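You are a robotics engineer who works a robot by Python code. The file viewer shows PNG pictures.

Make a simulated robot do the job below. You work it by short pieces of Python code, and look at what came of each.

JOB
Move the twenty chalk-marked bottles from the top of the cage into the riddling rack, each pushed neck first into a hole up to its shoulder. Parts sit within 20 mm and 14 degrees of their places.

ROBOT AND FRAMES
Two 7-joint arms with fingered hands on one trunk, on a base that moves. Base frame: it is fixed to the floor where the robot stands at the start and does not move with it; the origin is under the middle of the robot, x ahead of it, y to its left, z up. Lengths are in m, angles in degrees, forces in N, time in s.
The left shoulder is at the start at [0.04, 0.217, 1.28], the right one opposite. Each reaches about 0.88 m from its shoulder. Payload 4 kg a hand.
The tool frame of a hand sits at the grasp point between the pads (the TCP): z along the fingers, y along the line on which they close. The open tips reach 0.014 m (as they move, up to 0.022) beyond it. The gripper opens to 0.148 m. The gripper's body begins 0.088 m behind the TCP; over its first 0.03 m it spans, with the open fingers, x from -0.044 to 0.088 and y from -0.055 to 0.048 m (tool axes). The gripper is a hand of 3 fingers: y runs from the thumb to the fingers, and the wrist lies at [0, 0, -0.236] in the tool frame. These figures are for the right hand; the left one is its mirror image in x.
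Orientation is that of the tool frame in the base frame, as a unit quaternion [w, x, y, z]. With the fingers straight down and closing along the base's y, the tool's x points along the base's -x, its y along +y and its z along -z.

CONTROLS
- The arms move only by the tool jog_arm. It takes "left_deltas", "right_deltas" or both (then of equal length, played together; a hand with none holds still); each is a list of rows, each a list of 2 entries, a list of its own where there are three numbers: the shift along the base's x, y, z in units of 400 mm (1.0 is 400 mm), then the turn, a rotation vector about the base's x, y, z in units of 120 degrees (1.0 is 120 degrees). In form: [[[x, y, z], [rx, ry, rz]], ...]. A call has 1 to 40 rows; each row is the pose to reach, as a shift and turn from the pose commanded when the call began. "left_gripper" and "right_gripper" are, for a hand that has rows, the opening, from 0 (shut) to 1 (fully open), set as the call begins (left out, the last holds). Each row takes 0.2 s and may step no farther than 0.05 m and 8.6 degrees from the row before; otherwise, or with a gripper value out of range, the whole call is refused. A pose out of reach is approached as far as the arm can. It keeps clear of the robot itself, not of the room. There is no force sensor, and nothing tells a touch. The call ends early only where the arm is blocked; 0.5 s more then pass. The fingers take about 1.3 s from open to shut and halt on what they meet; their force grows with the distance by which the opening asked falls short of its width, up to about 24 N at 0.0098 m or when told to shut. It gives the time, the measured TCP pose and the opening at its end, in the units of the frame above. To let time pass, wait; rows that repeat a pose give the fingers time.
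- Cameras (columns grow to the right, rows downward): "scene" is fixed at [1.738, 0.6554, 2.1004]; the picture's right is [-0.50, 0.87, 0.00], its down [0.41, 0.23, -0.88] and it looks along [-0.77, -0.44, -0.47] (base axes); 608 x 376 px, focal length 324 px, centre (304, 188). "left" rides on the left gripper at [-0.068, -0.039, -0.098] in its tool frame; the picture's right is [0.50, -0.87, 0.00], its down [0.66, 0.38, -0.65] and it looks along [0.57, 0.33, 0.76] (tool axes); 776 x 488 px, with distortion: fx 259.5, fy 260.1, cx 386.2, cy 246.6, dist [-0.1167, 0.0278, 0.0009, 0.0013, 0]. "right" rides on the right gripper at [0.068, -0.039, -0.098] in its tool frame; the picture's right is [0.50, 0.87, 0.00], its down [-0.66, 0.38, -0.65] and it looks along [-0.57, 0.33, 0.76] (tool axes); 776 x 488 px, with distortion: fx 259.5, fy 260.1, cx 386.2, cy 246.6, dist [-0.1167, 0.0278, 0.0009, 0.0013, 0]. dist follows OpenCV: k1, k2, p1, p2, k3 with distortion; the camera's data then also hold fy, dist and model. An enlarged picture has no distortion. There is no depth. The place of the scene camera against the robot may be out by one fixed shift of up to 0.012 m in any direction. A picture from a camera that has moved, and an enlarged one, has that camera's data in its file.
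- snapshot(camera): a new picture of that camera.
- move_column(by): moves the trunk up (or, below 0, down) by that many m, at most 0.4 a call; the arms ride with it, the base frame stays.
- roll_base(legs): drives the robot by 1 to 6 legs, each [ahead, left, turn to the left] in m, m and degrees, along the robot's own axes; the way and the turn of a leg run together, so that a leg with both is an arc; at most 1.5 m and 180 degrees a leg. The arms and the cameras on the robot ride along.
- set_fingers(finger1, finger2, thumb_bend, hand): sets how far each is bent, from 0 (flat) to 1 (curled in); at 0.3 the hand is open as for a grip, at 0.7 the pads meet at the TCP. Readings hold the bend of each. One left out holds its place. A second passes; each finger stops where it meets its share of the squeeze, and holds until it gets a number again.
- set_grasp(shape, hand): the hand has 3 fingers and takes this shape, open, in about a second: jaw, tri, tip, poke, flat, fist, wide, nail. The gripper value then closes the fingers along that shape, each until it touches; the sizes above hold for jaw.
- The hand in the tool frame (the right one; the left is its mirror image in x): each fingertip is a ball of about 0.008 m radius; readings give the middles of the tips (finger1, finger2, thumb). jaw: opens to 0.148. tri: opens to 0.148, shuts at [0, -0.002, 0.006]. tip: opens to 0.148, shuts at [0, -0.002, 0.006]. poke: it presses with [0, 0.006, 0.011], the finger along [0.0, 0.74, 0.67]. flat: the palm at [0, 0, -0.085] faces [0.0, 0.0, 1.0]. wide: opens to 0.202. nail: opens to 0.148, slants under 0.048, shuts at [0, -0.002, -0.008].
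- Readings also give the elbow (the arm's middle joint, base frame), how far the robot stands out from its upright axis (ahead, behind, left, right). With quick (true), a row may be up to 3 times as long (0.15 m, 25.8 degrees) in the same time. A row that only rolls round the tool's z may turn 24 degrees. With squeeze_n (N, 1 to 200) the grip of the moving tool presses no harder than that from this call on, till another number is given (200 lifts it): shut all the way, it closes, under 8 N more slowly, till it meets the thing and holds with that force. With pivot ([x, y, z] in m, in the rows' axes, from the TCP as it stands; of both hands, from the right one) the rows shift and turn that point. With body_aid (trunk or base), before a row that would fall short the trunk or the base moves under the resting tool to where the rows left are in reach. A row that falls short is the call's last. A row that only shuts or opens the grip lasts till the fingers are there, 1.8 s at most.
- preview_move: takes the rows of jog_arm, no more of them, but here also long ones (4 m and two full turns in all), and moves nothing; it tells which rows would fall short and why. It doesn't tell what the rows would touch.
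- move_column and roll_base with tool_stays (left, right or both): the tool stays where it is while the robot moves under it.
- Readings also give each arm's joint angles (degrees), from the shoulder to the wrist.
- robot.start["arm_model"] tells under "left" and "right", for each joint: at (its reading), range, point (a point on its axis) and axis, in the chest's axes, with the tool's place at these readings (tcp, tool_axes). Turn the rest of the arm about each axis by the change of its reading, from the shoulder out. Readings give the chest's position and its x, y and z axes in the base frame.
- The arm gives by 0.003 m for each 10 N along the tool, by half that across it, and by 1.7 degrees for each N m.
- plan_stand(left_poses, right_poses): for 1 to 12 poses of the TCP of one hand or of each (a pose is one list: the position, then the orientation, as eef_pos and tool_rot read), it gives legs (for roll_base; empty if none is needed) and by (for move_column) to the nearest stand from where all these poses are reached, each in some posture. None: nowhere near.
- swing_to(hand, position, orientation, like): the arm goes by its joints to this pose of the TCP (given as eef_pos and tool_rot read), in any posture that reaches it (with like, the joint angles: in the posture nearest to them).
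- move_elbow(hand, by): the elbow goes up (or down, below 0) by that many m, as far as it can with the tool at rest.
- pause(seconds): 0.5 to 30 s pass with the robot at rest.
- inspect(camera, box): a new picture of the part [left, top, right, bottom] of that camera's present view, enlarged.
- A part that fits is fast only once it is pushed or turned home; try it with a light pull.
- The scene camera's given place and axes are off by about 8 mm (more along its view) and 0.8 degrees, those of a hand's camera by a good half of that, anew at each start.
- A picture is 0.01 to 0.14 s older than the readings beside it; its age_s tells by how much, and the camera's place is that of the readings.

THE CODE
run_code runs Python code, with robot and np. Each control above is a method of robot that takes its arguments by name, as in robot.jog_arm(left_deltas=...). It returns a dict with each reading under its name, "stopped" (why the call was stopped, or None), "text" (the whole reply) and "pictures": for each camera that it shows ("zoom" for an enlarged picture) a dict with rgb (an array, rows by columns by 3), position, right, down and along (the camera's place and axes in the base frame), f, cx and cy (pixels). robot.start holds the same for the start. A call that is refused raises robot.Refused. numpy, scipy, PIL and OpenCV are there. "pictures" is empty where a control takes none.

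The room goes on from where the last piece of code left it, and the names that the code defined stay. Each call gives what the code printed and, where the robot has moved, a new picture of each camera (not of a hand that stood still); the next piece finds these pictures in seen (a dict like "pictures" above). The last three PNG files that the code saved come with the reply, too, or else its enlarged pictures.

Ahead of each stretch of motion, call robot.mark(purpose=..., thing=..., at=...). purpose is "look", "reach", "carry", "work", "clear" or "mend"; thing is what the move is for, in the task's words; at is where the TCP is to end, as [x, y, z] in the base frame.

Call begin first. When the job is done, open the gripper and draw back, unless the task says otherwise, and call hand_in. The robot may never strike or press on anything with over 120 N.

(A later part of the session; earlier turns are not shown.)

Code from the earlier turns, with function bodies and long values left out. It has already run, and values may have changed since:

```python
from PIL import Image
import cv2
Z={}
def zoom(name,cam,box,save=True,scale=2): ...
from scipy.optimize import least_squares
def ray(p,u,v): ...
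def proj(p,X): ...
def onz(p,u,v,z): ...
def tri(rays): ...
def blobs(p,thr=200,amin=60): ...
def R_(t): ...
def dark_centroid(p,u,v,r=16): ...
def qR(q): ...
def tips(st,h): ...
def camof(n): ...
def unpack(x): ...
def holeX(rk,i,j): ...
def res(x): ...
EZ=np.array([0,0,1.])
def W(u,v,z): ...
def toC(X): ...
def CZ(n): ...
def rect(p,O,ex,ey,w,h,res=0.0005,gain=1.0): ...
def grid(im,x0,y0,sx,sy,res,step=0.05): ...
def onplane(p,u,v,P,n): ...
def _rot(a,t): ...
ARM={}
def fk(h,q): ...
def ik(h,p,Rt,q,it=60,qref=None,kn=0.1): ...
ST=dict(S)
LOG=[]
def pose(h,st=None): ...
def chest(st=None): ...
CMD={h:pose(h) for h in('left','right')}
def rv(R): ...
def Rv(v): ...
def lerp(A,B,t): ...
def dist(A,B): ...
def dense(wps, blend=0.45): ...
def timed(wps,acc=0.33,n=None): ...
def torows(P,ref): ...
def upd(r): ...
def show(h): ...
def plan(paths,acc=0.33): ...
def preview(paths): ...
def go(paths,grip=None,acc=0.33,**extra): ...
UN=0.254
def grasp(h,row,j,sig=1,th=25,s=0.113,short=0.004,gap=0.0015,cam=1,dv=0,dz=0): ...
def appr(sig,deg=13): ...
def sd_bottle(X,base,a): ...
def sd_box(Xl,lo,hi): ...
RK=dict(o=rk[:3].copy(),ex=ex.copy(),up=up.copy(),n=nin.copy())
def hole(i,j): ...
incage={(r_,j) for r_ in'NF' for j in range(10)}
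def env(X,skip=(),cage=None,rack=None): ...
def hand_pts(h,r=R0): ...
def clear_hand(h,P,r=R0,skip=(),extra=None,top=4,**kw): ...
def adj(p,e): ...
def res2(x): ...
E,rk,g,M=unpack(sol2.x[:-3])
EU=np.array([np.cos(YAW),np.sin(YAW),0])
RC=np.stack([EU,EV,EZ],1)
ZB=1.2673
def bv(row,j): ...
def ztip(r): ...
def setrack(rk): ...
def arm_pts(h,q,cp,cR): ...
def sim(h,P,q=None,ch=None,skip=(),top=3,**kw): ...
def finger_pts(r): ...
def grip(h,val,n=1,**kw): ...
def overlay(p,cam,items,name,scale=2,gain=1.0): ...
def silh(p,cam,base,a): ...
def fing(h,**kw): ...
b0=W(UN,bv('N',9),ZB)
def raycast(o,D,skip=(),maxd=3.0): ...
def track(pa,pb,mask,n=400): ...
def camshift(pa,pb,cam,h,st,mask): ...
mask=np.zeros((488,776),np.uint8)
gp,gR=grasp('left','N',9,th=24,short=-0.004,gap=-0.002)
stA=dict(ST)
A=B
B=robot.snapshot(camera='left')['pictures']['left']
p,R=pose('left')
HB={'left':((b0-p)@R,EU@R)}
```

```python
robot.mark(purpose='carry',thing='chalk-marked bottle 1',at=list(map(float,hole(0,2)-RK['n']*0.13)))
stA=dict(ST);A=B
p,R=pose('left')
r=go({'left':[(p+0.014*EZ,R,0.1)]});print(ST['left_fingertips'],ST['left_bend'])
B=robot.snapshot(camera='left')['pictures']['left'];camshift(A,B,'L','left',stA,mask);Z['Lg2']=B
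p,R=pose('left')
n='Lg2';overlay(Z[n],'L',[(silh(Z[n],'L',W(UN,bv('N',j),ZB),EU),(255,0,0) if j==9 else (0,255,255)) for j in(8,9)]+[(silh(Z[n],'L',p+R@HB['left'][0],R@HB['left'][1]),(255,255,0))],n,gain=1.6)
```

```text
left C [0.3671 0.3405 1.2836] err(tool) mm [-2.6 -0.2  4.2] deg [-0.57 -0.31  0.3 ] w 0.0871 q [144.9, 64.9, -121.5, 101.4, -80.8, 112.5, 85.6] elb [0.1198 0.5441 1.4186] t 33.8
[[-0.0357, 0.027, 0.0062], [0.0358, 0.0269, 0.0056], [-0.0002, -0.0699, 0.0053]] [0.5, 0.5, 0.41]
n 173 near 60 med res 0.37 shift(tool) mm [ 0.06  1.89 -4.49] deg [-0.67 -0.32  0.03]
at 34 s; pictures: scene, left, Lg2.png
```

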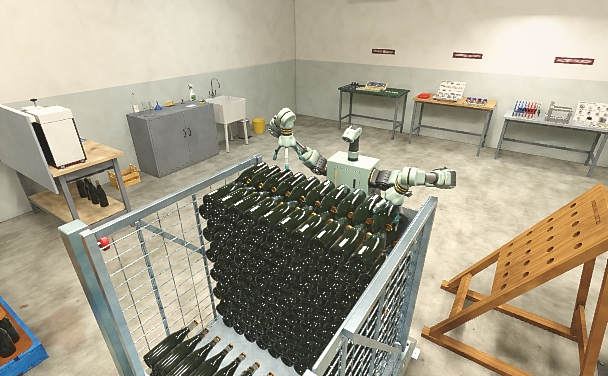

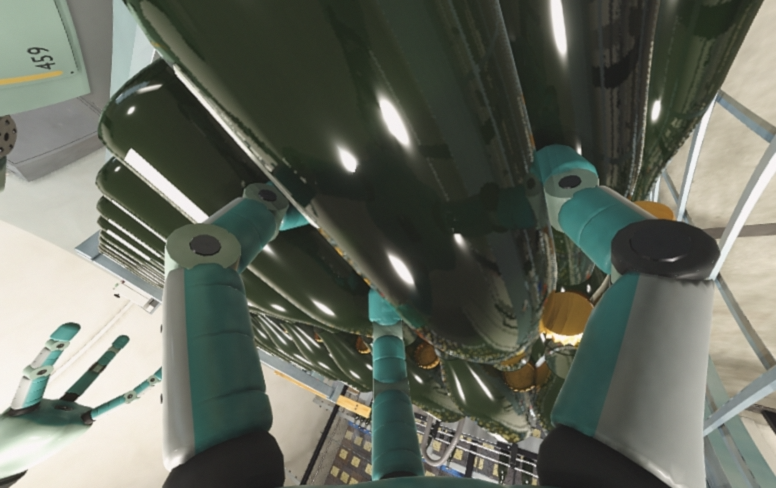

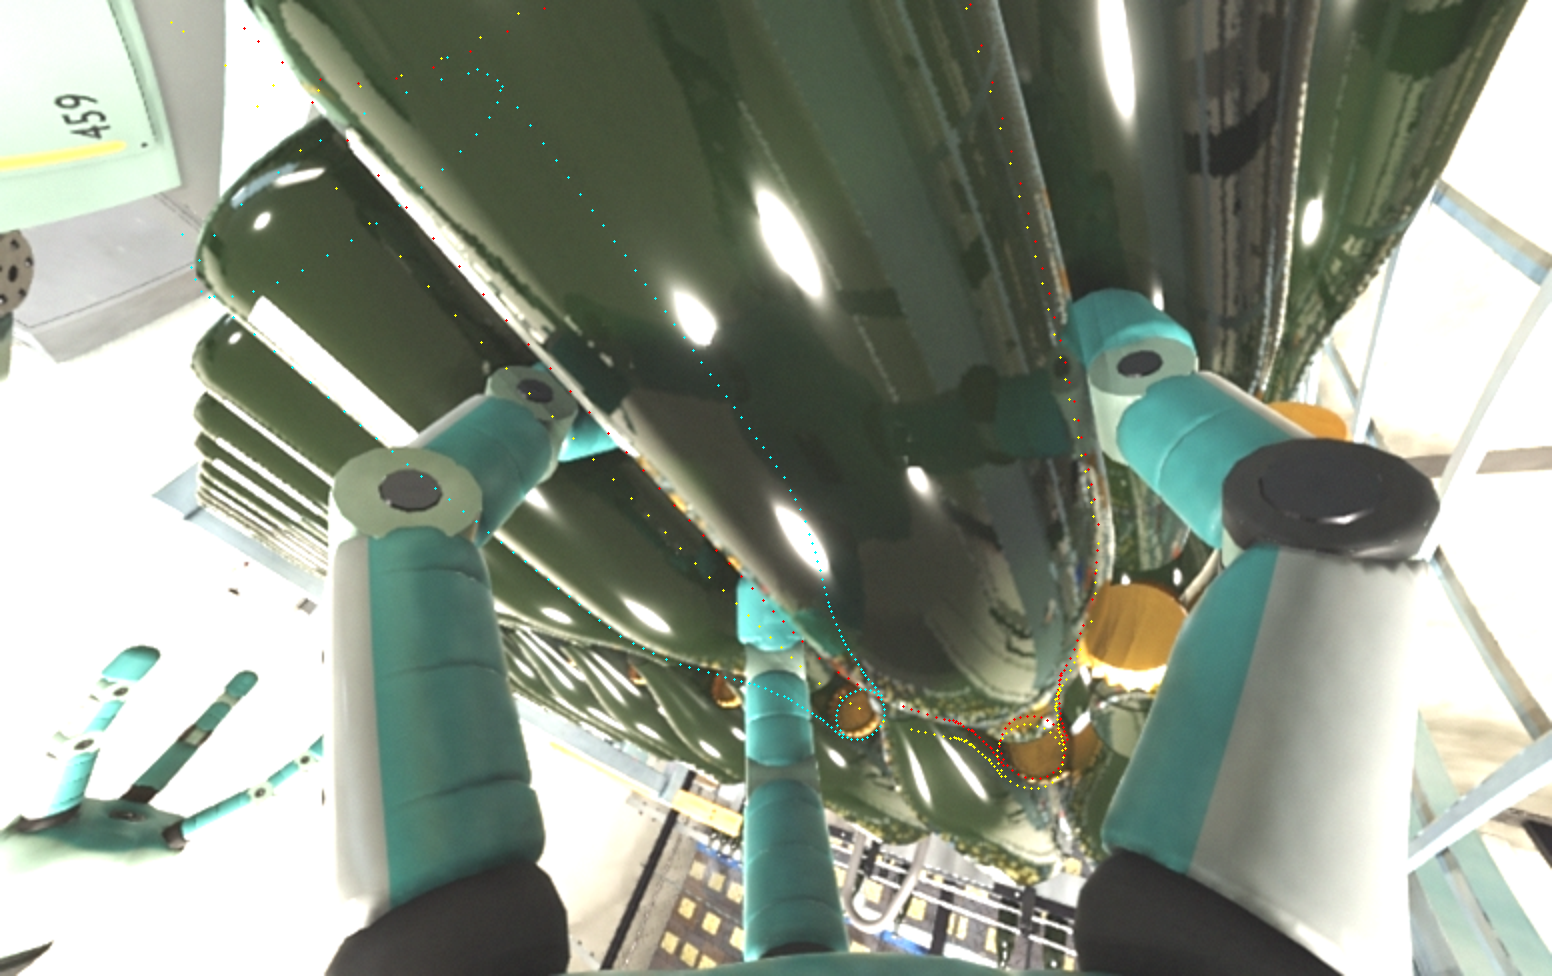

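```python
stA=dict(ST);A=B
p,R=pose('left')
r=go({'left':[(p+0.02*EZ,R,0.12)]});print(ST['left_fingertips'],ST['left_bend'])
B=robot.snapshot(camera='left')['pictures']['left'];Z['Lg3']=B
p,R=pose('left')
n='Lg3';overlay(Z[n],'L',[(silh(Z[n],'L',W(UN,bv('N',j),ZB),EU),(255,0,0) if j==9 else (0,255,255)) for j in(8,9)]+[(silh(Z[n],'L',p+R@(HB['left'][0]+[0,-0.0043,0]),R@HB['left'][1]),(255,255,0))],n,gain=1.6)
zoom('handL6','scene',[352,180,432,232])
```

```text
left C [0.3696 0.3449 1.3085] err(tool) mm [-0.1 -2.2 -2.1] deg [-0.7   0.1   0.04] w 0.0862 q [146.7, 63.2, -120.8, 98.2, -81.1, 116.3, 83.8] elb [0.1202 0.54   1.428 ] t 35.2
[[-0.0348, 0.0245, 0.0061], [0.0362, 0.0225, 0.0058], [-0.0002, -0.0734, 0.0038]] [0.51, 0.51, 0.4]
handL6 {'position': array([1.738 , 0.6554, 2.1004]), 'right': array([-0.4956,  0.8685,  0.    ]), 'down': array([ 0.4051,  0.2311, -0.8846]), 'along': array([-0.7683, -0.4384, -0.4664]), 'f': 2339.3, 'cx': -332.3, 'cy': 57.8, 'age_s': 0.099} (376, 608, 3)
at 35 s; pictures: scene, left, Lg3.png, handL6.png
```

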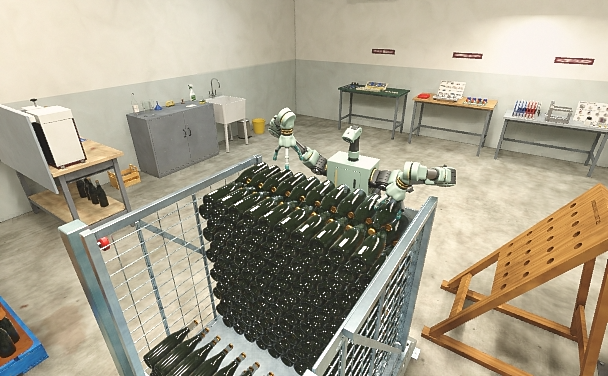

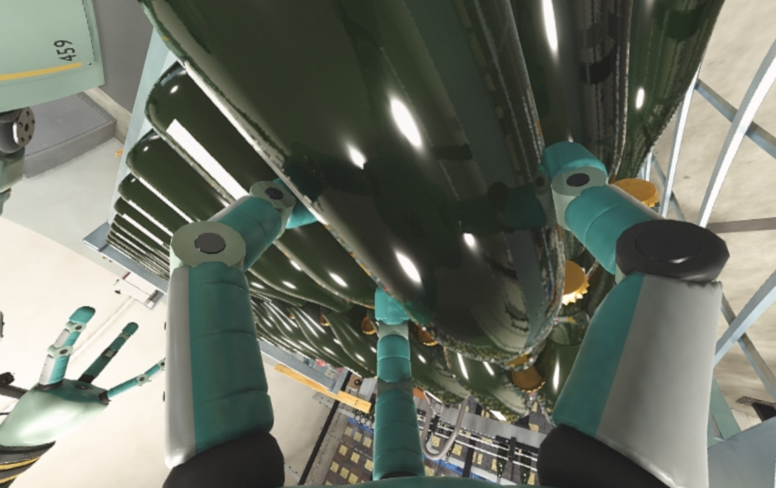

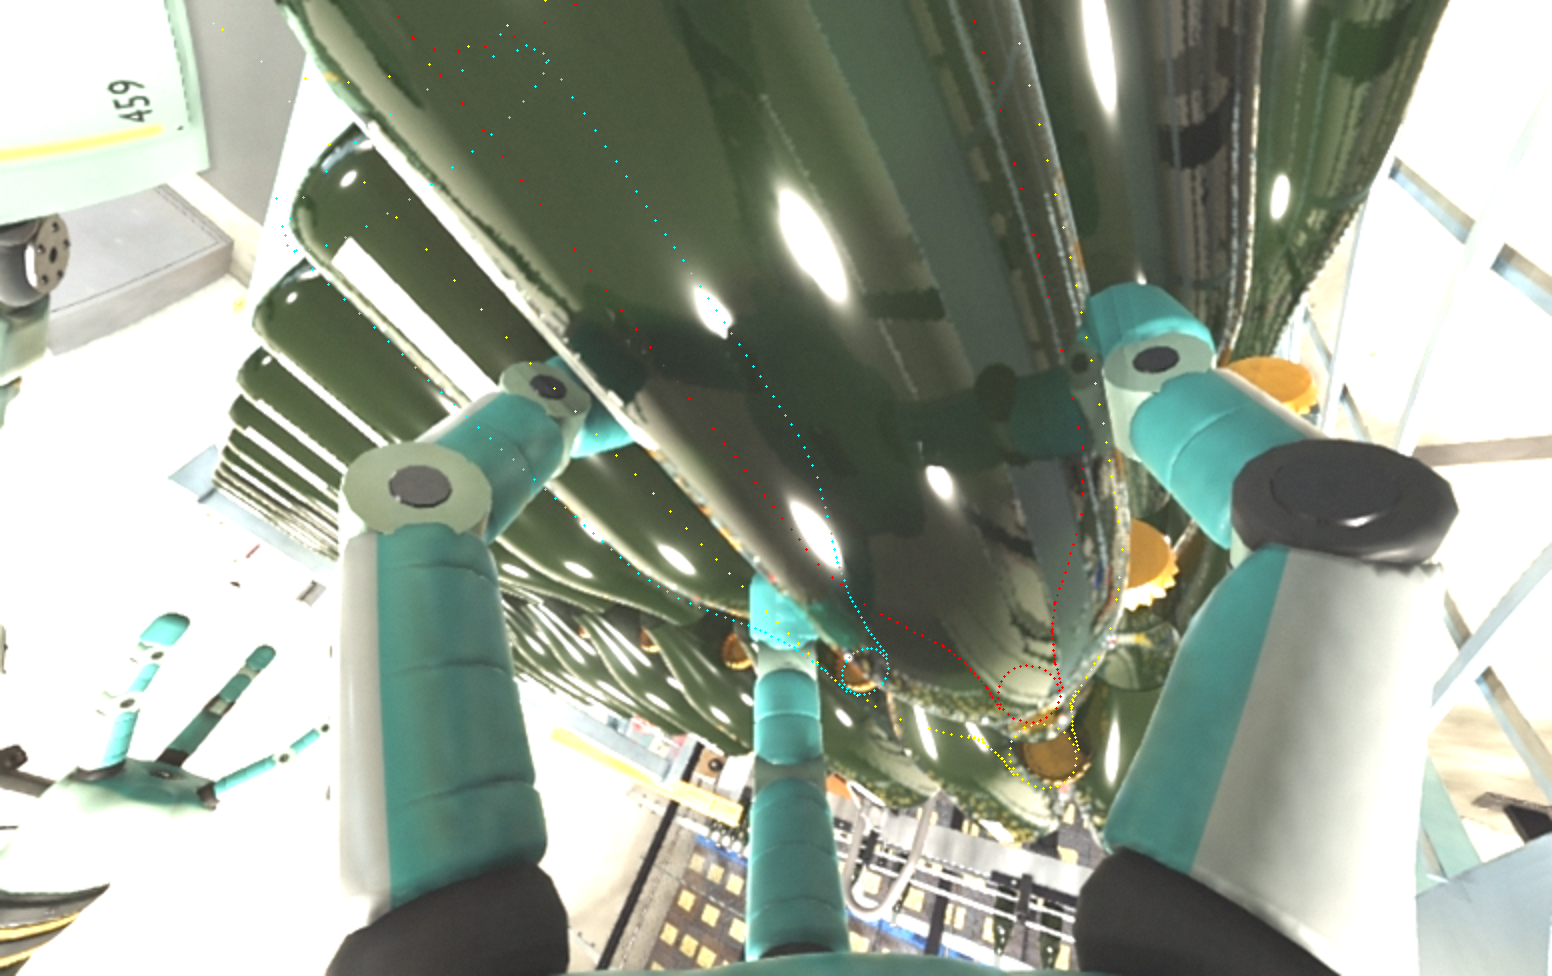

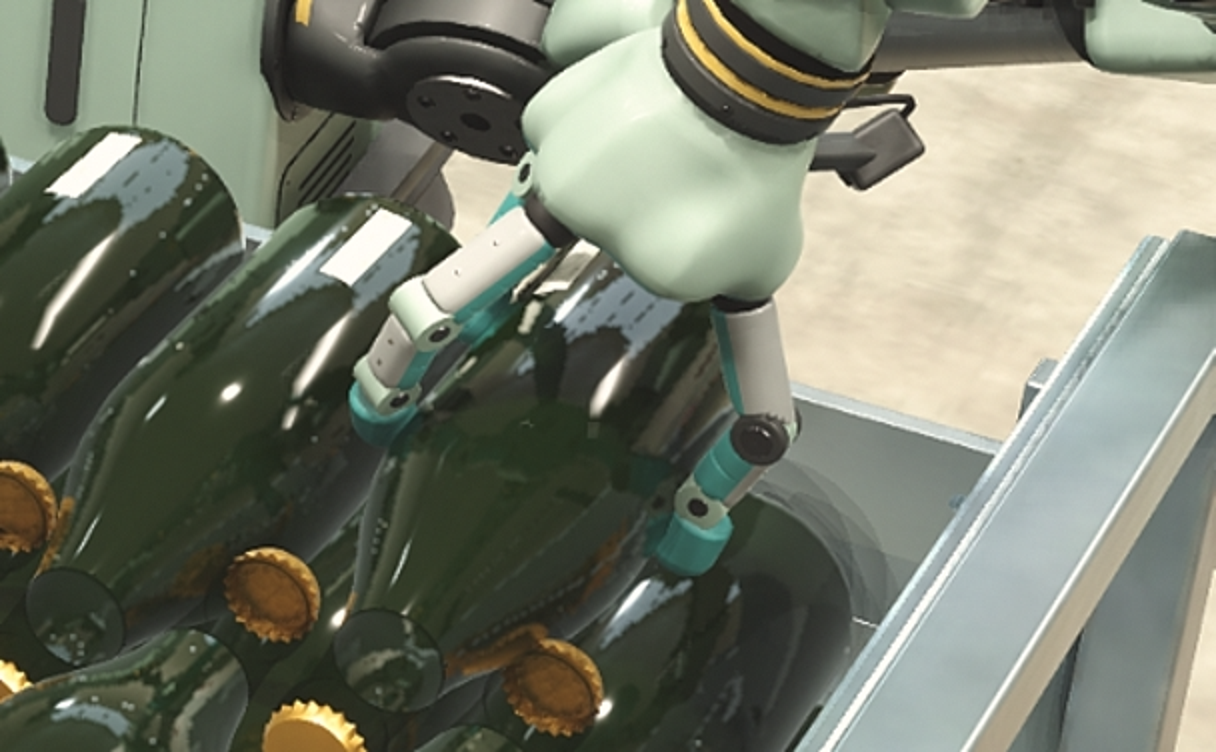

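```python
A=B
r=upd(robot.pause(seconds=12));show('left');print(ST['left_fingertips'],ST['left_bend'])
B=robot.snapshot(camera='left')['pictures']['left']
def flick(A,B,name,box=None,gain=1.6,scale=2):
    f=lambda p:(255*np.clip(cv2.cvtColor(p['rgb'],cv2.COLOR_RGB2GRAY)/255.*gain,0,1)**0.7).astype(np.uint8)
    a,b=f(A),f(B);im=np.stack([a,b,b],2)
    if box: im=im[box[1]:box[3],box[0]:box[2]]
    Image.fromarray(im).resize((im.shape[1]*scale,im.shape[0]*scale),Image.BICUBIC).save(name+'.png')
flick(A,B,'fl')
```

```text
left C [0.3696 0.3447 1.3089] err(tool) mm [-0.1 -1.9 -2.4] deg [-0.24 -0.16  0.09] w 0.0862 q [146.8, 62.8, -120.9, 98.1, -81.4, 116.7, 83.7] elb [0.1187 0.5427 1.4341] t 47.2
[[-0.0336, 0.0241, 0.0055], [0.0362, 0.0225, 0.0058], [-0.0002, -0.0734, 0.0038]] [0.52, 0.51, 0.4]
at 47 s; pictures: scene, fl.png
```

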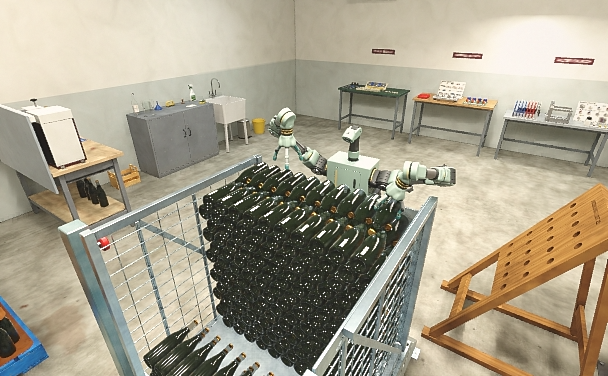

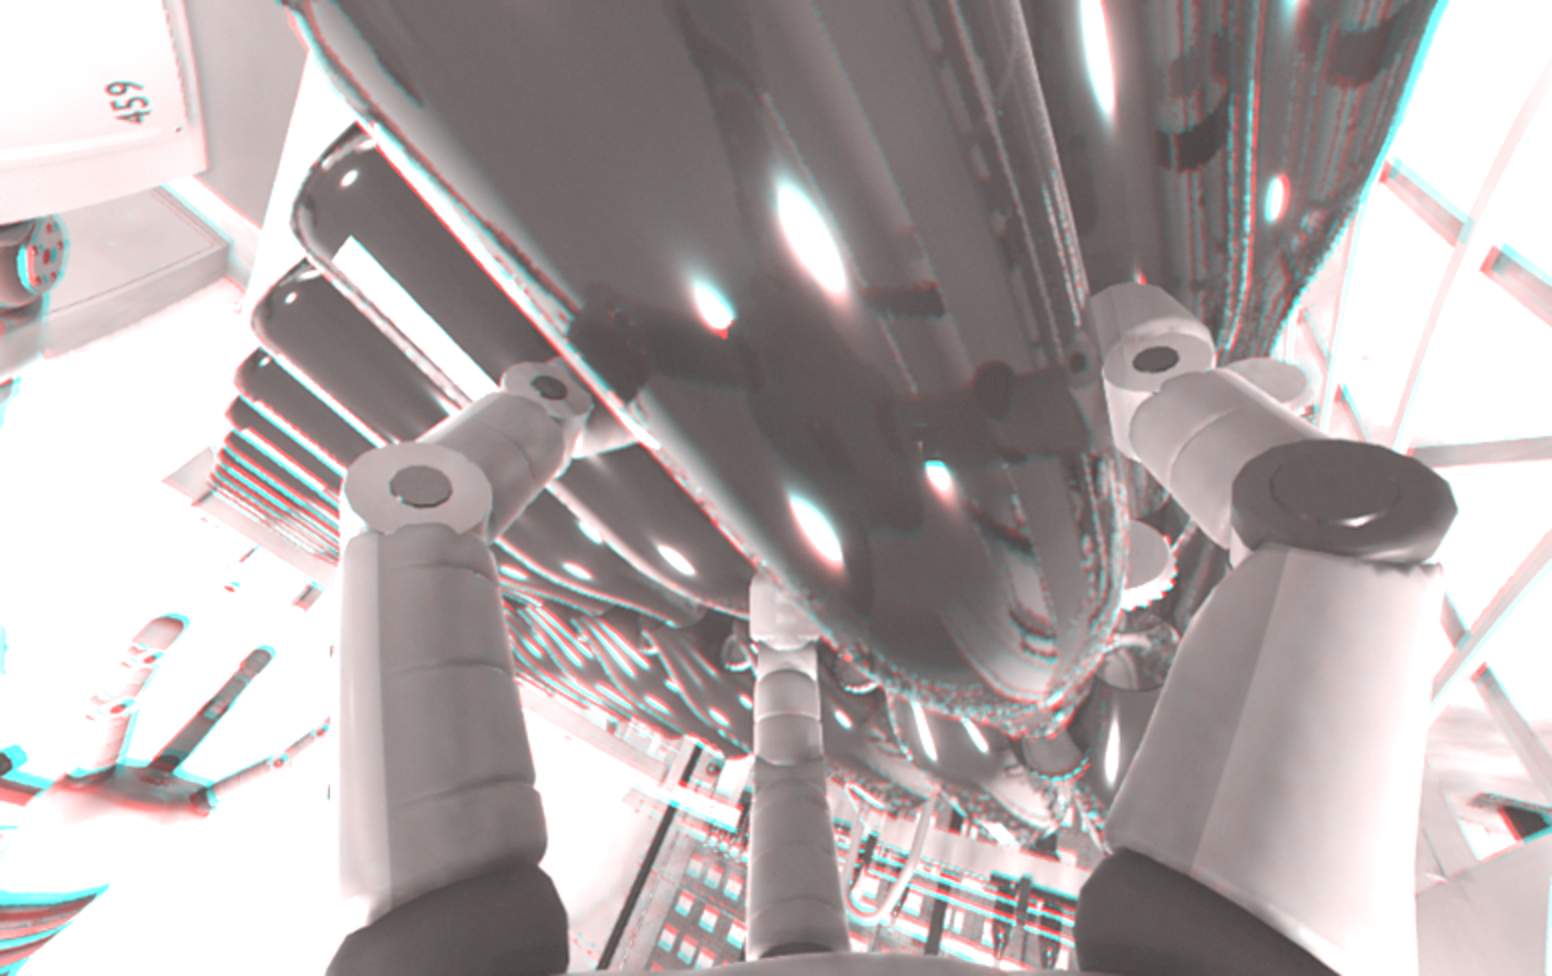

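```python
def cam_tool(p,cam,h,st=None):
    # camera of picture p expressed in the tool frame
    c=adj(p,E[cam]);P,R=pose(h,st);q=dict(c);q['position']=(c['position']-P)@R
    for k in('right','down','along'): q[k]=c[k]@R
    return q
ct=cam_tool(B,'L','left');print(ct['position'],ct['along'])
pts=[(382,132),(562,335),(702,505),(762,570),(1018,5),(1060,160),(1119,480)];cap=(1055,752)
def rs(x):
    a=np.array([1,x[2],x[3]]);a/=np.linalg.norm(a);c0=np.array([0,x[0],x[1]]);r=[]
    for u,v in pts:
        o,d=ray(ct,u/2,v/2);n=np.cross(d,a);n/=np.linalg.norm(n);r.append((abs((o-c0)@n)-0.0436)*1000)
    r+=list((proj(ct,c0+a*0.203)[0]-np.array(cap)/2)*0.7)
    return r
s=least_squares(rs,[-0.024,0.006,0,0],x_scale=0.001);print(s.x,np.round(s.fun,2))
def frame(h,neck,z):
    z=np.array(z,float);z/=np.linalg.norm(z);x=np.array(neck,float)*(1 if h=='left' else -1);x=x-z*(x@z);x/=np.linalg.norm(x)
    return np.stack([x,np.cross(z,x),z],1)
def chest_at(u,v,head,tz):
    Rz=RC@Rv([0,0,np.radians(head)]);return W(u,v,1.28+tz)+Rz@[0.003,0,0],Rz@Rv([0,-0.0035,0])
def seeds(h,n=40,seed=0):
    rg=np.random.default_rng(seed);lim=ARM[h]['lim'];return lim[:,0]+(lim[:,1]-lim[:,0])*(0.15+0.7*rg.random((n,7)))
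def sols(h,p,R,ch,n=40):
    out=[]
    for q0 in seeds(h,n):
        q,e=ik(h,ch[1].T@(p-ch[0]),ch[1].T@R,q0,it=80)
        if e<1e-3: out.append(q)
    return out
h='left'
for i,tz,vb in((3,-0.25,0.32),(2,-0.35,0.28),(0,-0.42,0.15)):
    ch=chest_at(-0.496,vb,90,tz);R=frame(h,RK['n'],RK['up']);p=hole(i,1)-RK['n']*0.132
    print('row',i)
    so=[q for q in sols(h,p,R,ch) if q[5]>0]
    for q in sorted(so,key=lambda q:q[1])[::2]:
        A_=arm_pts(h,q,*ch);print(np.round(np.degrees(q)),'elbow',toC(A_[5,:3]))
```

```text
[-0.0707 -0.0326 -0.0903] [0.566  0.328  0.7563]
[-0.0235  0.0088 -0.016  -0.0234] [ 0.16 -0.62  0.44  0.08  0.14  0.5  -0.93 -0.4   0.07]
row 3
[ 63. -20.  35.  44. -61.  61.  83.] elbow [-0.6052  0.6819  0.8976]
[ 61.  -3. -19.  44.  11.  56.  55.] elbow [-0.6876  0.6908  0.8794]
[ 62.   0. -27.  44.  21.  58.  50.] elbow [-0.7003  0.6936  0.884 ]
[ 67.   7. -53.  44.  47.  69.  38.] elbow [-0.7327  0.7032  0.9094]
[ 80.  11. -94.  44.  78.  90.  29.] elbow [-0.7507  0.7173  0.9686]
row 2
[ 52. -23.  30.  60. -61.  57.  90.] elbow [-0.5844  0.6055  0.7436]
[ 50.  -0. -20.  60.  15.  52.  51.] elbow [-0.7005  0.6178  0.7205]
[ 53.   5. -32.  60.  31.  57.  41.] elbow [-0.7282  0.6254  0.7318]
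[ 68.  16. -76.  60.  64.  85.  21.] elbow [-0.7861  0.6552  0.8072]
row 0
at 47 s; pictures: none, as the robot has not moved
```

```python
def bottle_pts(h,yc=-0.02,zc=0.008,s0=0.113):
    sx=1 if h=='left' else -1
    return np.array([[sx*(s-s0),yc,zc,r] for s,r in((0.03,0.052),(0.08,0.045),(0.13,0.045),(0.17,0.043),(0.21,0.032),(0.25,0.022),(0.28,0.018),(0.305,0.018))])
def sd_body(X,ch):
    L=(X-ch[0])@ch[1]
    return np.minimum.reduce([sd_box(L,[-0.1,-0.15,-0.2],[0.125,0.15,0.1]),sd_box(L,[-0.07,-0.06,0.1],[0.11,0.06,0.34]),np.maximum(np.hypot(L[:,0],L[:,1])-0.24,L[:,2]+0.12)])
def simall(h,P,q=None,ch=None,skip=(),load=True,other=None,r=0.07,top=4,verbose=False,**kw):
    ch=ch or chest();cp,cR=ch;q=np.radians(ST[h+'_joint angles']) if q is None else q;res={};emax=0;mm=(1e9,0);lim=ARM[h]['lim'];dq=0
    H=hand_pts(h,r);Bp=bottle_pts(h)
    def put(n,d,k):
        m=d.min()
        if n not in res or m<res[n][0]: res[n]=(round(float(m),3),k,int(d.argmin()))
    for k,(p,R) in enumerate(P):
        q2,e=ik(h,cR.T@(p-cp),cR.T@R,q);emax=max(emax,e);dq=max(dq,np.degrees(np.abs(q2-q).max()));q=q2
        m=np.degrees(np.minimum(q-lim[:,0],lim[:,1]-q))
        if m.min()<mm[0]: mm=(round(float(m.min()),1),int(m.argmin())+1,k)
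        if verbose: print(k,np.round(np.degrees(q)),round(e,4))
        A=arm_pts(h,q,cp,cR);G={'arm':A,'hand':np.column_stack([p+H[:,:3]@R.T,H[:,3]])}
        if load: G['bot']=np.column_stack([p+Bp[:,:3]@R.T,Bp[:,3]])
        for gname,X in G.items():
            for n,d in env(X[:,:3],skip,**kw).items(): put(gname+'-'+n,d-X[:,3],k)
            if gname!='arm': put(gname+'-body',sd_body(X[:,:3],ch)-X[:,3],k)
            if other is not None: put(gname+'-other',(np.linalg.norm(X[:,None,:3]-other[None,:,:3],axis=2)-other[None,:,3]).min(1)-X[:,3],k)
        if load: put('bot-arm',(np.linalg.norm(G['bot'][:,None,:3]-A[None,:,:3],axis=2)-A[None,:,3]).min(1)-Bp[:,3],k)
    out=dict(deg=np.round(np.degrees(q)).astype(int).tolist(),err=round(float(emax),4),margin=mm,dq=round(float(dq)),n=len(P),elb=np.round(toC(A[5,:3]),2).tolist(),clear=sorted(res.items(),key=lambda kv:kv[1][0])[:top])
    print(out);return q
incage.discard(('N',9))
def rel(ch,P): return ch[1].T@(P[0]-ch[0]),ch[1].T@P[1]
def absol(ch,P): return ch[0]+ch[1]@P[0],ch[1]@P[1]
def pitched(h,el,up=1,yaw=0):
    # hand elevation el (deg; -90 down), neck up (1) or down (-1) when the hand points ahead; cage axes
    e=np.radians(el);z=np.array([np.cos(e),0,np.sin(e)]);n=np.array([-np.sin(e),0,np.cos(e)])*up
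    return RC@Rv([0,0,np.radians(yaw)])@frame(h,n,z)
h='left';p,R=pose(h)
w1=[(p+0.06*EZ,R,0.5,0.03),(W(0.45,0.33,1.49),pitched(h,-40),0.8),(W(0.60,0.31,1.58),pitched(h,20),0.8)]
q1=simall(h,timed([(p,R,1)]+w1))
ch0=chest();carry=rel(ch0,w1[-1][:2]);print(carry[0])
for i,tz,vb in((3,-0.25,0.32),(0,-0.45,0.27)):
  for sg in(1,-1):
    ch=chest_at(-0.496,vb,90,tz);Rf=frame(h,RK['n'],RK['up']);pf=hole(i,1)-RK['n']*0.24
    p0,R0m=absol(ch,carry)
    mid=lerp((p0,R0m),(pf,Rf@Rv([0,0,np.pi])),0.5)
    print(i,sg,end=' ');simall(h,timed([(p0,R0m,1),(mid[0],mid[1]@Rv([0,0,sg*np.pi/2]),1,0.3),(pf,Rf,1),(pf+0.108*RK['n'],Rf,1)]),q1,ch,skip=('board',))
```

```text
{'deg': [135, 53, -108, 112, -164, 62, 169], 'err': 0.1278, 'margin': (0.0, 5, 19), 'dq': 11, 'n': 22, 'elb': [0.18, 0.51, 1.45], 'clear': [('bot-F9', (0.003, 0, 3)), ('bot-gate', (0.008, 0, 0)), ('bot-N8', (0.011, 0, 0)), ('bot-F8', (0.011, 0, 3))]}
[0.613  0.2669 0.3028]
3 1 {'deg': [112, -23, -147, 74, -164, 123, 48], 'err': 0.393, 'margin': (0.0, 5, 0), 'dq': 12, 'n': 28, 'elb': [-0.56, 0.67, 1.14], 'clear': [('bot-arm', (0.149, 0, 2)), ('hand-body', (0.178, 8, 33)), ('bot-body', (0.314, 23, 0)), ('arm-railL', (0.554, 26, 9))]}
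3 -1 {'deg': [62, -18, 29, 44, -53, 58, 81], 'err': 0.1984, 'margin': (0.0, 5, 0), 'dq': 32, 'n': 27, 'elb': [-0.61, 0.68, 0.89], 'clear': [('bot-arm', (0.137, 11, 2)), ('hand-body', (0.194, 7, 33)), ('bot-body', (0.313, 22, 0)), ('arm-railL', (0.693, 22, 5))]}
0 1 {'deg': [98, -23, -147, 88, -164, 164, 42], 'err': 0.4429, 'margin': (0.0, 5, 0), 'dq': 13, 'n': 28, 'elb': [-0.56, 0.64, 0.86], 'clear': [('bot-arm', (0.0, 23, 0)), ('hand-body', (0.072, 22, 33)), ('bot-body', (0.134, 23, 0)), ('arm-railL', (0.528, 27, 9))]}
0 -1 {'deg': [18, -20, 13, 80, -46, 67, 82], 'err': 0.2389, 'margin': (0.0, 5, 0), 'dq': 48, 'n': 27, 'elb': [-0.59, 0.44, 0.51], 'clear': [('hand-body', (0.076, 22, 33)), ('bot-body', (0.133, 22, 0)), ('bot-arm', (0.137, 10, 2)), ('arm-railL', (0.688, 14, 5))]}
at 47 s; pictures: none, as the robot has not moved
```

```python
def ori(h,az,el,rho,Rb=None):
    # az to the left of ahead, el up; rho: neck's angle round the hand axis from up (+90: neck to the left seen along the hand)
    a,e,r=np.radians([az,el,rho]);z=np.array([np.cos(e)*np.cos(a),np.cos(e)*np.sin(a),np.sin(e)])
    upv=np.array([-np.sin(e)*np.cos(a),-np.sin(e)*np.sin(a),np.cos(e)]);lf=np.array([-np.sin(a),np.cos(a),0])
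    return (RC if Rb is None else Rb)@frame(h,np.cos(r)*upv+np.sin(r)*lf,z)
def byw(w,R): return w+0.236*R[:,2],R
def gload(P): 
    G=np.array([-R[2] for p,R in P]);return 'thumb load %.2f'%(-G[:,1].min())+' finger load %.2f'%G[:,1].max()
h='left';p,R=pose(h);print(toC(p-0.236*R[:,2]))
for azm,rm in((-70,165),(-55,165),(-85,160)):
    w1=[(p+0.06*EZ,R,0.5,0.03),(*byw(W(0.40,0.43,1.63),ori(h,azm-10,-40,140)),0.8),(*byw(W(0.42,0.40,1.59),ori(h,azm,0,rm)),0.8),(*byw(W(0.42,0.36,1.50),ori(h,azm/2,45,180)),0.8)]
    P=timed([(p,R,1)]+w1);print(gload(P));q1=simall(h,P,verbose=(azm==-70))
    carry=rel(ch0,w1[-1][:2])
    for i,tz,vb in((3,-0.25,0.32),(0,-0.45,0.29)):
        ch=chest_at(-0.496,vb,90,tz);Rf=frame(h,RK['n'],RK['up']);pf=hole(i,1)-RK['n']*0.24
        print('  ',i,end=' ');simall(h,timed([(*absol(ch,carry),1),(pf,Rf,1),(pf+0.108*RK['n'],Rf,1)]),q1,ch,skip=('board',))
```

```text
[0.3702 0.4412 1.5242]
thumb load 0.55 finger load 0.00
0 [ 147.   61. -121.   95.  -81.  118.   82.] 0.0
1 [ 148.   59. -121.   92.  -82.  122.   79.] 0.0
2 [ 150.   57. -121.   88.  -81.  125.   78.] 0.0
3 [ 149.   55. -121.   84.  -79.  126.   83.] 0.0
4 [ 148.   54. -120.   82.  -76.  125.   89.] 0.0
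5 [ 147.   53. -119.   80.  -73.  125.   95.] 0.0
6 [ 146.   52. -118.   78.  -70.  123.  101.] 0.0
7 [ 146.   51. -117.   76.  -67.  121.  109.] 0.0
8 [ 145.   51. -117.   75.  -64.  119.  116.] 0.0
9 [ 145.   50. -116.   74.  -61.  116.  124.] 0.0
10 [ 145.   49. -116.   74.  -58.  113.  132.] 0.0
11 [ 145.   49. -115.   73.  -55.  109.  139.] 0.0
12 [ 144.   49. -114.   73.  -51.  105.  146.] 0.0
13 [ 143.   49. -113.   72.  -46.  100.  153.] 0.0
14 [ 142.   49. -112.   72.  -41.   95.  158.] 0.0
15 [ 141.   49. -111.   73.  -36.   89.  164.] 0.0
16 [ 140.   49. -109.   74.  -31.   83.  169.] 0.0
17 [ 141.   49. -112.   75.  -24.   75.  172.] 0.0001
18 [ 144.   48. -118.   77.  -12.   68.  172.] 0.0001
19 [ 145.   49. -121.   80.   -3.   60.  172.] 0.0001
20 [ 145.   50. -121.   83.    4.   52.  172.] 0.0001
21 [ 143.   52. -118.   86.   10.   44.  171.] 0.0
22 [ 140.   54. -113.   88.   16.   36.  169.] 0.0
23 [ 135.   56. -107.   91.   22.   28.  165.] 0.0001
24 [128.  57. -98.  93.  30.  20. 159.] 0.0
25 [117.  57. -84.  95.  38.  12. 151.] 0.0
26 [104.  55. -65.  97.  44.   2. 144.] 0.0
27 [ 92.  49. -47.  97.  43.  -8. 141.] 0.0
28 [ 86.  44. -37.  98.  39. -13. 142.] 0.0001
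29 [ 85.  42. -34.  98.  37. -15. 142.] 0.0
{'deg': [85, 42, -34, 98, 37, -15, 142], 'err': 0.0001, 'margin': (0.0, 7, 17), 'dq': 19, 'n': 30, 'elb': [0.29, 0.47, 1.28], 'clear': [('arm-railL', (-0.074, 27, 5)), ('arm-gate', (-0.043, 29, 4)), ('arm-lowN', (-0.008, 29, 4)), ('bot-F9', (0.003, 0, 3))]}
   3 {'deg': [60, -14, 17, 44, -37, 55, 76], 'err': 0.0001, 'margin': (6.1, 2, 7), 'dq': 16, 'n': 11, 'elb': [-0.63, 0.68, 0.88], 'clear': [('bot-arm', (0.137, 0, 2)), ('hand-body', (0.228, 3, 33)), ('bot-body', (0.31, 6, 0)), ('arm-railL', (0.728, 7, 5))]}
   0 {'deg': [13, -17, 7, 84, -39, 63, 79], 'err': 0.0001, 'margin': (4.3, 2, 12), 'dq': 14, 'n': 16, 'elb': [-0.61, 0.44, 0.5], 'clear': [('hand-body', (0.062, 11, 33)), ('bot-body', (0.117, 11, 0)), ('bot-arm', (0.137, 0, 2)), ('arm-railL', (0.716, 12, 5))]}
thumb load 0.57 finger load 0.00
{'deg': [85, 43, -35, 98, 23, -20, 153], 'err': 0.0001, 'margin': (0.0, 7, 16), 'dq': 20, 'n': 31, 'elb': [0.29, 0.47, 1.28], 'clear': [('arm-railL', (-0.073, 28, 5)), ('arm-gate', (-0.041, 30, 4)), ('arm-lowN', (-0.005, 30, 4)), ('bot-F9', (0.003, 0, 3))]}
   3 {'deg': [62, -17, 26, 44, -50, 58, 80], 'err': 0.0001, 'margin': (1.5, 2, 8), 'dq': 17, 'n': 12, 'elb': [-0.62, 0.68, 0.89], 'clear': [('bot-arm', (0.137, 0, 2)), ('hand-body', (0.23, 3, 33)), ('bot-body', (0.304, 6, 0)), ('arm-railL', (0.705, 8, 5))]}
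   0 {'deg': [14, -21, 12, 84, -46, 65, 83], 'err': 0.0001, 'margin': (0.0, 2, 11), 'dq': 17, 'n': 16, 'elb': [-0.59, 0.44, 0.51], 'clear': [('hand-body', (0.062, 11, 33)), ('bot-body', (0.118, 11, 0)), ('bot-arm', (0.137, 0, 2)), ('arm-railL', (0.692, 12, 5))]}
thumb load 0.53 finger load -0.00
{'deg': [85, 42, -34, 98, 54, -11, 128], 'err': 0.0001, 'margin': (5.9, 7, 19), 'dq': 19, 'n': 29, 'elb': [0.29, 0.47, 1.28], 'clear': [('arm-railL', (-0.082, 26, 5)), ('arm-gate', (-0.042, 28, 4)), ('arm-lowN', (-0.006, 28, 4)), ('bot-F9', (0.003, 0, 3))]}
   3 {'deg': [60, -11, 6, 44, -23, 54, 71], 'err': 0.0001, 'margin': (10.3, 2, 7), 'dq': 15, 'n': 11, 'elb': [-0.65, 0.68, 0.88], 'clear': [('bot-arm', (0.137, 0, 2)), ('hand-body', (0.225, 3, 33)), ('bot-body', (0.308, 6, 0)), ('arm-railL', (0.751, 7, 5))]}
   0 {'deg': [13, -12, -1, 84, -26, 61, 71], 'err': 0.0001, 'margin': (10.6, 2, 12), 'dq': 13, 'n': 16, 'elb': [-0.64, 0.44, 0.49], 'clear': [('hand-body', (0.062, 11, 33)), ('bot-body', (0.116, 11, 0)), ('bot-arm', (0.137, 0, 2)), ('arm-railL', (0.746, 12, 6))]}
at 47 s; pictures: none, as the robot has not moved
```

```python
def allpts(h,load=False,st=None):
    st=st or ST;p,R=pose(h,st);H=hand_pts(h)
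    if load: H=np.vstack([H,bottle_pts(h)])
    return np.vstack([arm_pts(h,np.radians(st[h+'_joint angles']),*chest(st)),np.column_stack([p+H[:,:3]@R.T,H[:,3]])])
h='left';p,R=pose(h)
for (u1,v1,z1,azm) in((0.36,0.40,1.50,-100),(0.30,0.36,1.50,-100),(0.30,0.40,1.56,-105),(0.25,0.45,1.55,-90)):
    w1=[(p+0.05*EZ,R,0.5,0.03),(*byw(W((u1+0.37)/2,(v1+0.44)/2,1.60),ori(h,azm,-35,38)),0.8),(*byw(W(u1,v1,z1+0.04),ori(h,azm,0,22)),0.8),(*byw(W(u1,v1,z1+0.02),ori(h,azm,38,36)),0.8),(*byw(W(u1,v1,z1),ori(h,azm+20,65,90)),0.8)]
    P=timed([(p,R,1)]+w1);print(gload(P));q1=simall(h,P[2:],verbose=(u1==0.36),other=allpts('right'))
    carry=rel(ch0,w1[-1][:2])
    for i,tz,vb in((3,-0.25,0.32),(0,-0.45,0.29)):
        ch=chest_at(-0.496,vb,90,tz);Rf=frame(h,RK['n'],RK['up']);pf=hole(i,1)-RK['n']*0.24
        print('  ',i,end=' ');simall(h,timed([(*absol(ch,carry),1),(pf,Rf,1),(pf+0.108*RK['n'],Rf,1)]),q1,ch,skip=('board',))
```

```text
thumb load 0.57 finger load -0.41
0 [ 149.   58. -120.   90.  -80.  123.   75.] 0.0
1 [ 149.   59. -118.   90.  -77.  122.   72.] 0.0
2 [ 148.   59. -116.   90.  -74.  121.   69.] 0.0
3 [ 147.   60. -114.   90.  -71.  119.   66.] 0.0
4 [ 146.   60. -111.   90.  -68.  118.   63.] 0.0
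5 [ 145.   60. -109.   90.  -65.  117.   59.] 0.0
6 [ 144.   60. -107.   90.  -62.  115.   55.] 0.0
7 [ 143.   59. -105.   90.  -59.  114.   51.] 0.0
8 [ 141.   59. -104.   89.  -55.  113.   47.] 0.0
9 [ 140.   58. -101.   89.  -52.  111.   44.] 0.0
10 [138.  59. -99.  90. -47. 107.  42.] 0.0
11 [136.  59. -97.  91. -41. 102.  41.] 0.0
12 [134.  60. -95.  93. -35.  96.  41.] 0.0
13 [132.  61. -93.  95. -29.  90.  40.] 0.0
14 [130.  62. -92.  97. -22.  83.  39.] 0.0
15 [127.  62. -90.  99. -16.  78.  37.] 0.0
16 [125.  62. -88. 100.  -9.  74.  35.] 0.0
17 [123.  63. -86. 100.  -2.  70.  34.] 0.0
18 [121.  63. -85. 101.   4.  67.  34.] 0.0
19 [120.  63. -83. 101.  11.  64.  34.] 0.0
20 [118.  63. -81. 102.  19.  60.  33.] 0.0
21 [117.  63. -80. 103.  26.  57.  32.] 0.0
22 [115.  63. -78. 103.  33.  55.  31.] 0.0
23 [114.  63. -77. 104.  40.  54.  31.] 0.0
24 [113.  63. -77. 104.  46.  53.  32.] 0.0
25 [112.  63. -76. 104.  51.  53.  33.] 0.0
26 [111.  63. -76. 105.  57.  52.  34.] 0.0
27 [111.  64. -75. 105.  63.  51.  35.] 0.0
28 [111.  64. -75. 106.  70.  50.  35.] 0.0
29 [111.  64. -75. 106.  74.  49.  36.] 0.0
30 [111.  64. -75. 106.  77.  48.  36.] 0.0
{'deg': [111, 64, -75, 106, 77, 48, 36], 'err': 0.0, 'margin': (20.6, 1, 0), 'dq': 8, 'n': 31, 'elb': [0.17, 0.55, 1.35], 'clear': [('arm-railL', (-0.054, 28, 5)), ('bot-N8', (0.025, 6, 0)), ('arm-gate', (0.036, 27, 5)), ('bot-F8', (0.039, 0, 3))]}
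   3 {'deg': [77, 11, -84, 44, 71, 85, 30], 'err': 0.0001, 'margin': (33.3, 4, 3), 'dq': 13, 'n': 15, 'elb': [-0.75, 0.71, 0.95], 'clear': [('bot-arm', (0.137, 0, 2)), ('hand-body', (0.22, 4, 33)), ('bot-body', (0.235, 0, 0)), ('arm-railL', (0.811, 10, 9))]}
   0 {'deg': [46, 25, -83, 84, 42, 111, -4], 'err': 0.0001, 'margin': (11.8, 4, 7), 'dq': 10, 'n': 17, 'elb': [-0.84, 0.58, 0.6], 'clear': [('hand-body', (0.061, 12, 33)), ('bot-body', (0.101, 11, 0)), ('bot-arm', (0.137, 0, 2)), ('bot-railL', (0.747, 12, 0))]}
thumb load 0.57 finger load -0.41
{'deg': [106, 65, -62, 121, 98, 41, 16], 'err': 0.0, 'margin': (20.4, 1, 0), 'dq': 9, 'n': 31, 'elb': [0.17, 0.55, 1.34], 'clear': [('arm-railL', (-0.062, 27, 5)), ('bot-N8', (0.02, 6, 0)), ('arm-gate', (0.028, 27, 5)), ('bot-F8', (0.039, 0, 3))]}
   3 {'deg': [75, 10, -78, 44, 67, 82, 31], 'err': 0.0001, 'margin': (21.7, 4, 2), 'dq': 14, 'n': 15, 'elb': [-0.75, 0.71, 0.94], 'clear': [('bot-arm', (0.137, 0, 2)), ('bot-body', (0.171, 0, 0)), ('hand-body', (0.175, 4, 33)), ('bot-railL', (0.8, 6, 0))]}
   0 {'deg': [42, 25, -78, 84, 41, 105, -1], 'err': 0.0001, 'margin': (4.5, 4, 6), 'dq': 10, 'n': 17, 'elb': [-0.84, 0.57, 0.58], 'clear': [('hand-body', (0.059, 12, 33)), ('bot-body', (0.096, 11, 0)), ('bot-arm', (0.137, 0, 2)), ('bot-railL', (0.745, 12, 0))]}
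thumb load 0.58 finger load -0.41
{'deg': [127, 66, -80, 108, 88, 43, 41], 'err': 0.0, 'margin': (20.4, 1, 0), 'dq': 8, 'n': 32, 'elb': [0.14, 0.55, 1.39], 'clear': [('arm-railL', (-0.007, 28, 5)), ('bot-N8', (0.027, 6, 0)), ('bot-F8', (0.039, 0, 3)), ('bot-gate', (0.041, 0, 0))]}
   3 {'deg': [80, 11, -93, 44, 77, 90, 29], 'err': 0.0001, 'margin': (27.8, 4, 4), 'dq': 13, 'n': 17, 'elb': [-0.75, 0.72, 0.97], 'clear': [('bot-arm', (0.137, 0, 2)), ('hand-body', (0.191, 5, 33)), ('bot-body', (0.218, 2, 0)), ('arm-railL', (0.809, 12, 9))]}
   0 {'deg': [51, 26, -92, 84, 42, 119, -10], 'err': 0.0001, 'margin': (4.7, 4, 7), 'dq': 10, 'n': 18, 'elb': [-0.84, 0.59, 0.62], 'clear': [('hand-body', (0.058, 13, 33)), ('bot-body', (0.102, 12, 0)), ('bot-arm', (0.137, 0, 2)), ('bot-railL', (0.747, 14, 0))]}
thumb load 0.56 finger load -0.41
{'deg': [125, 76, -74, 111, 92, 32, 34], 'err': 0.0, 'margin': (20.1, 1, 1), 'dq': 9, 'n': 30, 'elb': [0.09, 0.57, 1.35], 'clear': [('arm-railL', (0.014, 26, 6)), ('bot-N8', (0.028, 4, 0)), ('bot-F8', (0.041, 0, 3)), ('bot-gate', (0.041, 0, 0))]}
   3 {'deg': [79, 11, -92, 44, 76, 89, 29], 'err': 0.0001, 'margin': (23.4, 4, 4), 'dq': 14, 'n': 17, 'elb': [-0.75, 0.72, 0.97], 'clear': [('bot-arm', (0.137, 0, 2)), ('hand-body', (0.188, 5, 33)), ('bot-body', (0.23, 2, 0)), ('arm-railL', (0.81, 12, 9))]}
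   0 {'deg': [52, 26, -94, 84, 42, 121, -11], 'err': 0.0001, 'margin': (1.4, 4, 7), 'dq': 10, 'n': 19, 'elb': [-0.84, 0.6, 0.62], 'clear': [('hand-body', (0.058, 13, 33)), ('bot-body', (0.095, 13, 0)), ('bot-arm', (0.137, 0, 2)), ('bot-railL', (0.747, 14, 0))]}
at 47 s; pictures: none, as the robot has not moved
```

```python
def ride(ch_old):
    ch=chest();yaw=lambda R:np.arctan2(R[1,0],R[0,0]);Rz=Rv([0,0,yaw(ch[1])-yaw(ch_old[1])])
    for h in CMD: CMD[h]=(ch[0]+Rz@(CMD[h][0]-ch_old[0]),Rz@CMD[h][1])
def column(by,**kw):
    c=chest();r=upd(robot.move_column(by=float(by),**kw))
    if not kw: ride(c)
    print('trunk',ST['trunk travel left (down, up)'],'t',ST['clock']);return r
h='left'
def turnup(h,w,az=-100,zz=(0,0,0,0)):
    sg=1 if h=='left' else -1
    return [(*byw(w+EZ*zz[0],ori(h,sg*az,-48,sg*45)),0.9),(*byw(w+EZ*zz[1],ori(h,sg*az,0,sg*24)),0.9),(*byw(w+EZ*zz[2],ori(h,sg*az,48,sg*45)),0.9),(*byw(w+EZ*zz[3],ori(h,sg*(az+25),68,sg*100)),0.9)]
p,R=pose(h);chu=(chest()[0]+0.055*EZ,chest()[1]);pu=p+0.055*EZ
w1=turnup(h,W(0.36,0.42,1.62),zz=(0.0,0,0,0))
P=timed([(pu,R,1)]+w1);print(gload(P));q1=simall(h,P,ch=chu,other=allpts('right')+[0,0,0.055,0])
```

```text
thumb load 0.51 finger load -0.37
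{'deg': [122, 61, -79, 95, 80, 44, 49], 'err': 0.0, 'margin': (24.1, 1, 0), 'dq': 9, 'n': 30, 'elb': [0.17, 0.54, 1.45], 'clear': [('bot-N8', (0.034, 0, 0)), ('arm-railL', (0.035, 26, 4)), ('bot-F9', (0.04, 0, 3)), ('bot-F8', (0.042, 0, 3))]}
at 47 s; pictures: none, as the robot has not moved
```

```python
r=column(0.055);show('left');print(ST['left_fingertips'])
w1=turnup(h,W(0.36,0.42,1.63),zz=(0.0,0,0.005,0.01))
if ST['left_gripper_width']>0.08:
    r=go({'left':w1},acc=0.25);print(ST['left_fingertips'],ST['left_bend'])
    Z['Lc1']=robot.snapshot(camera='left')['pictures']['left']
    zoom('carry1','scene',[300,60,460,220])
```

```text
trunk [-0.505, 0.001] t 48.8
left C [0.3683 0.3449 1.3624] err(tool) mm [-3.6 -0.6 -4.3] deg [-0.13 -0.21 -0.27] w 0.0862 q [147.3, 62.8, -121.5, 98.1, -81.2, 116.7, 83.7] elb [0.1209 0.5406 1.4853] t 48.8
[[-0.0336, 0.0241, 0.0055], [0.0362, 0.0225, 0.0058], [-0.0002, -0.0734, 0.0038]]
left C [0.3818 0.3327 1.8599] err(tool) mm [-4.9  2.5  3.8] deg [ 0.26 -0.16  0.01] w 0.0802 q [124.2, 59.4, -77.4, 92.7, 81.1, 39.4, 51.5] elb [0.1788 0.5293 1.4566] t 56.9
[[-0.0272, 0.0199, 0.0038], [0.0281, 0.0219, 0.0049], [0.0002, -0.0761, 0.0028]] [0.57, 0.56, 0.41]
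carry1 {'position': array([1.738 , 0.6554, 2.1004]), 'right': array([-0.4956,  0.8685,  0.    ]), 'down': array([ 0.4051,  0.2311, -0.8846]), 'along': array([-0.7683, -0.4384, -0.4664]), 'f': 760.3, 'cx': 125.4, 'cy': 300.8, 'age_s': 0.102} (376, 608, 3)
at 57 s; pictures: scene, right, left, carry1.png
```

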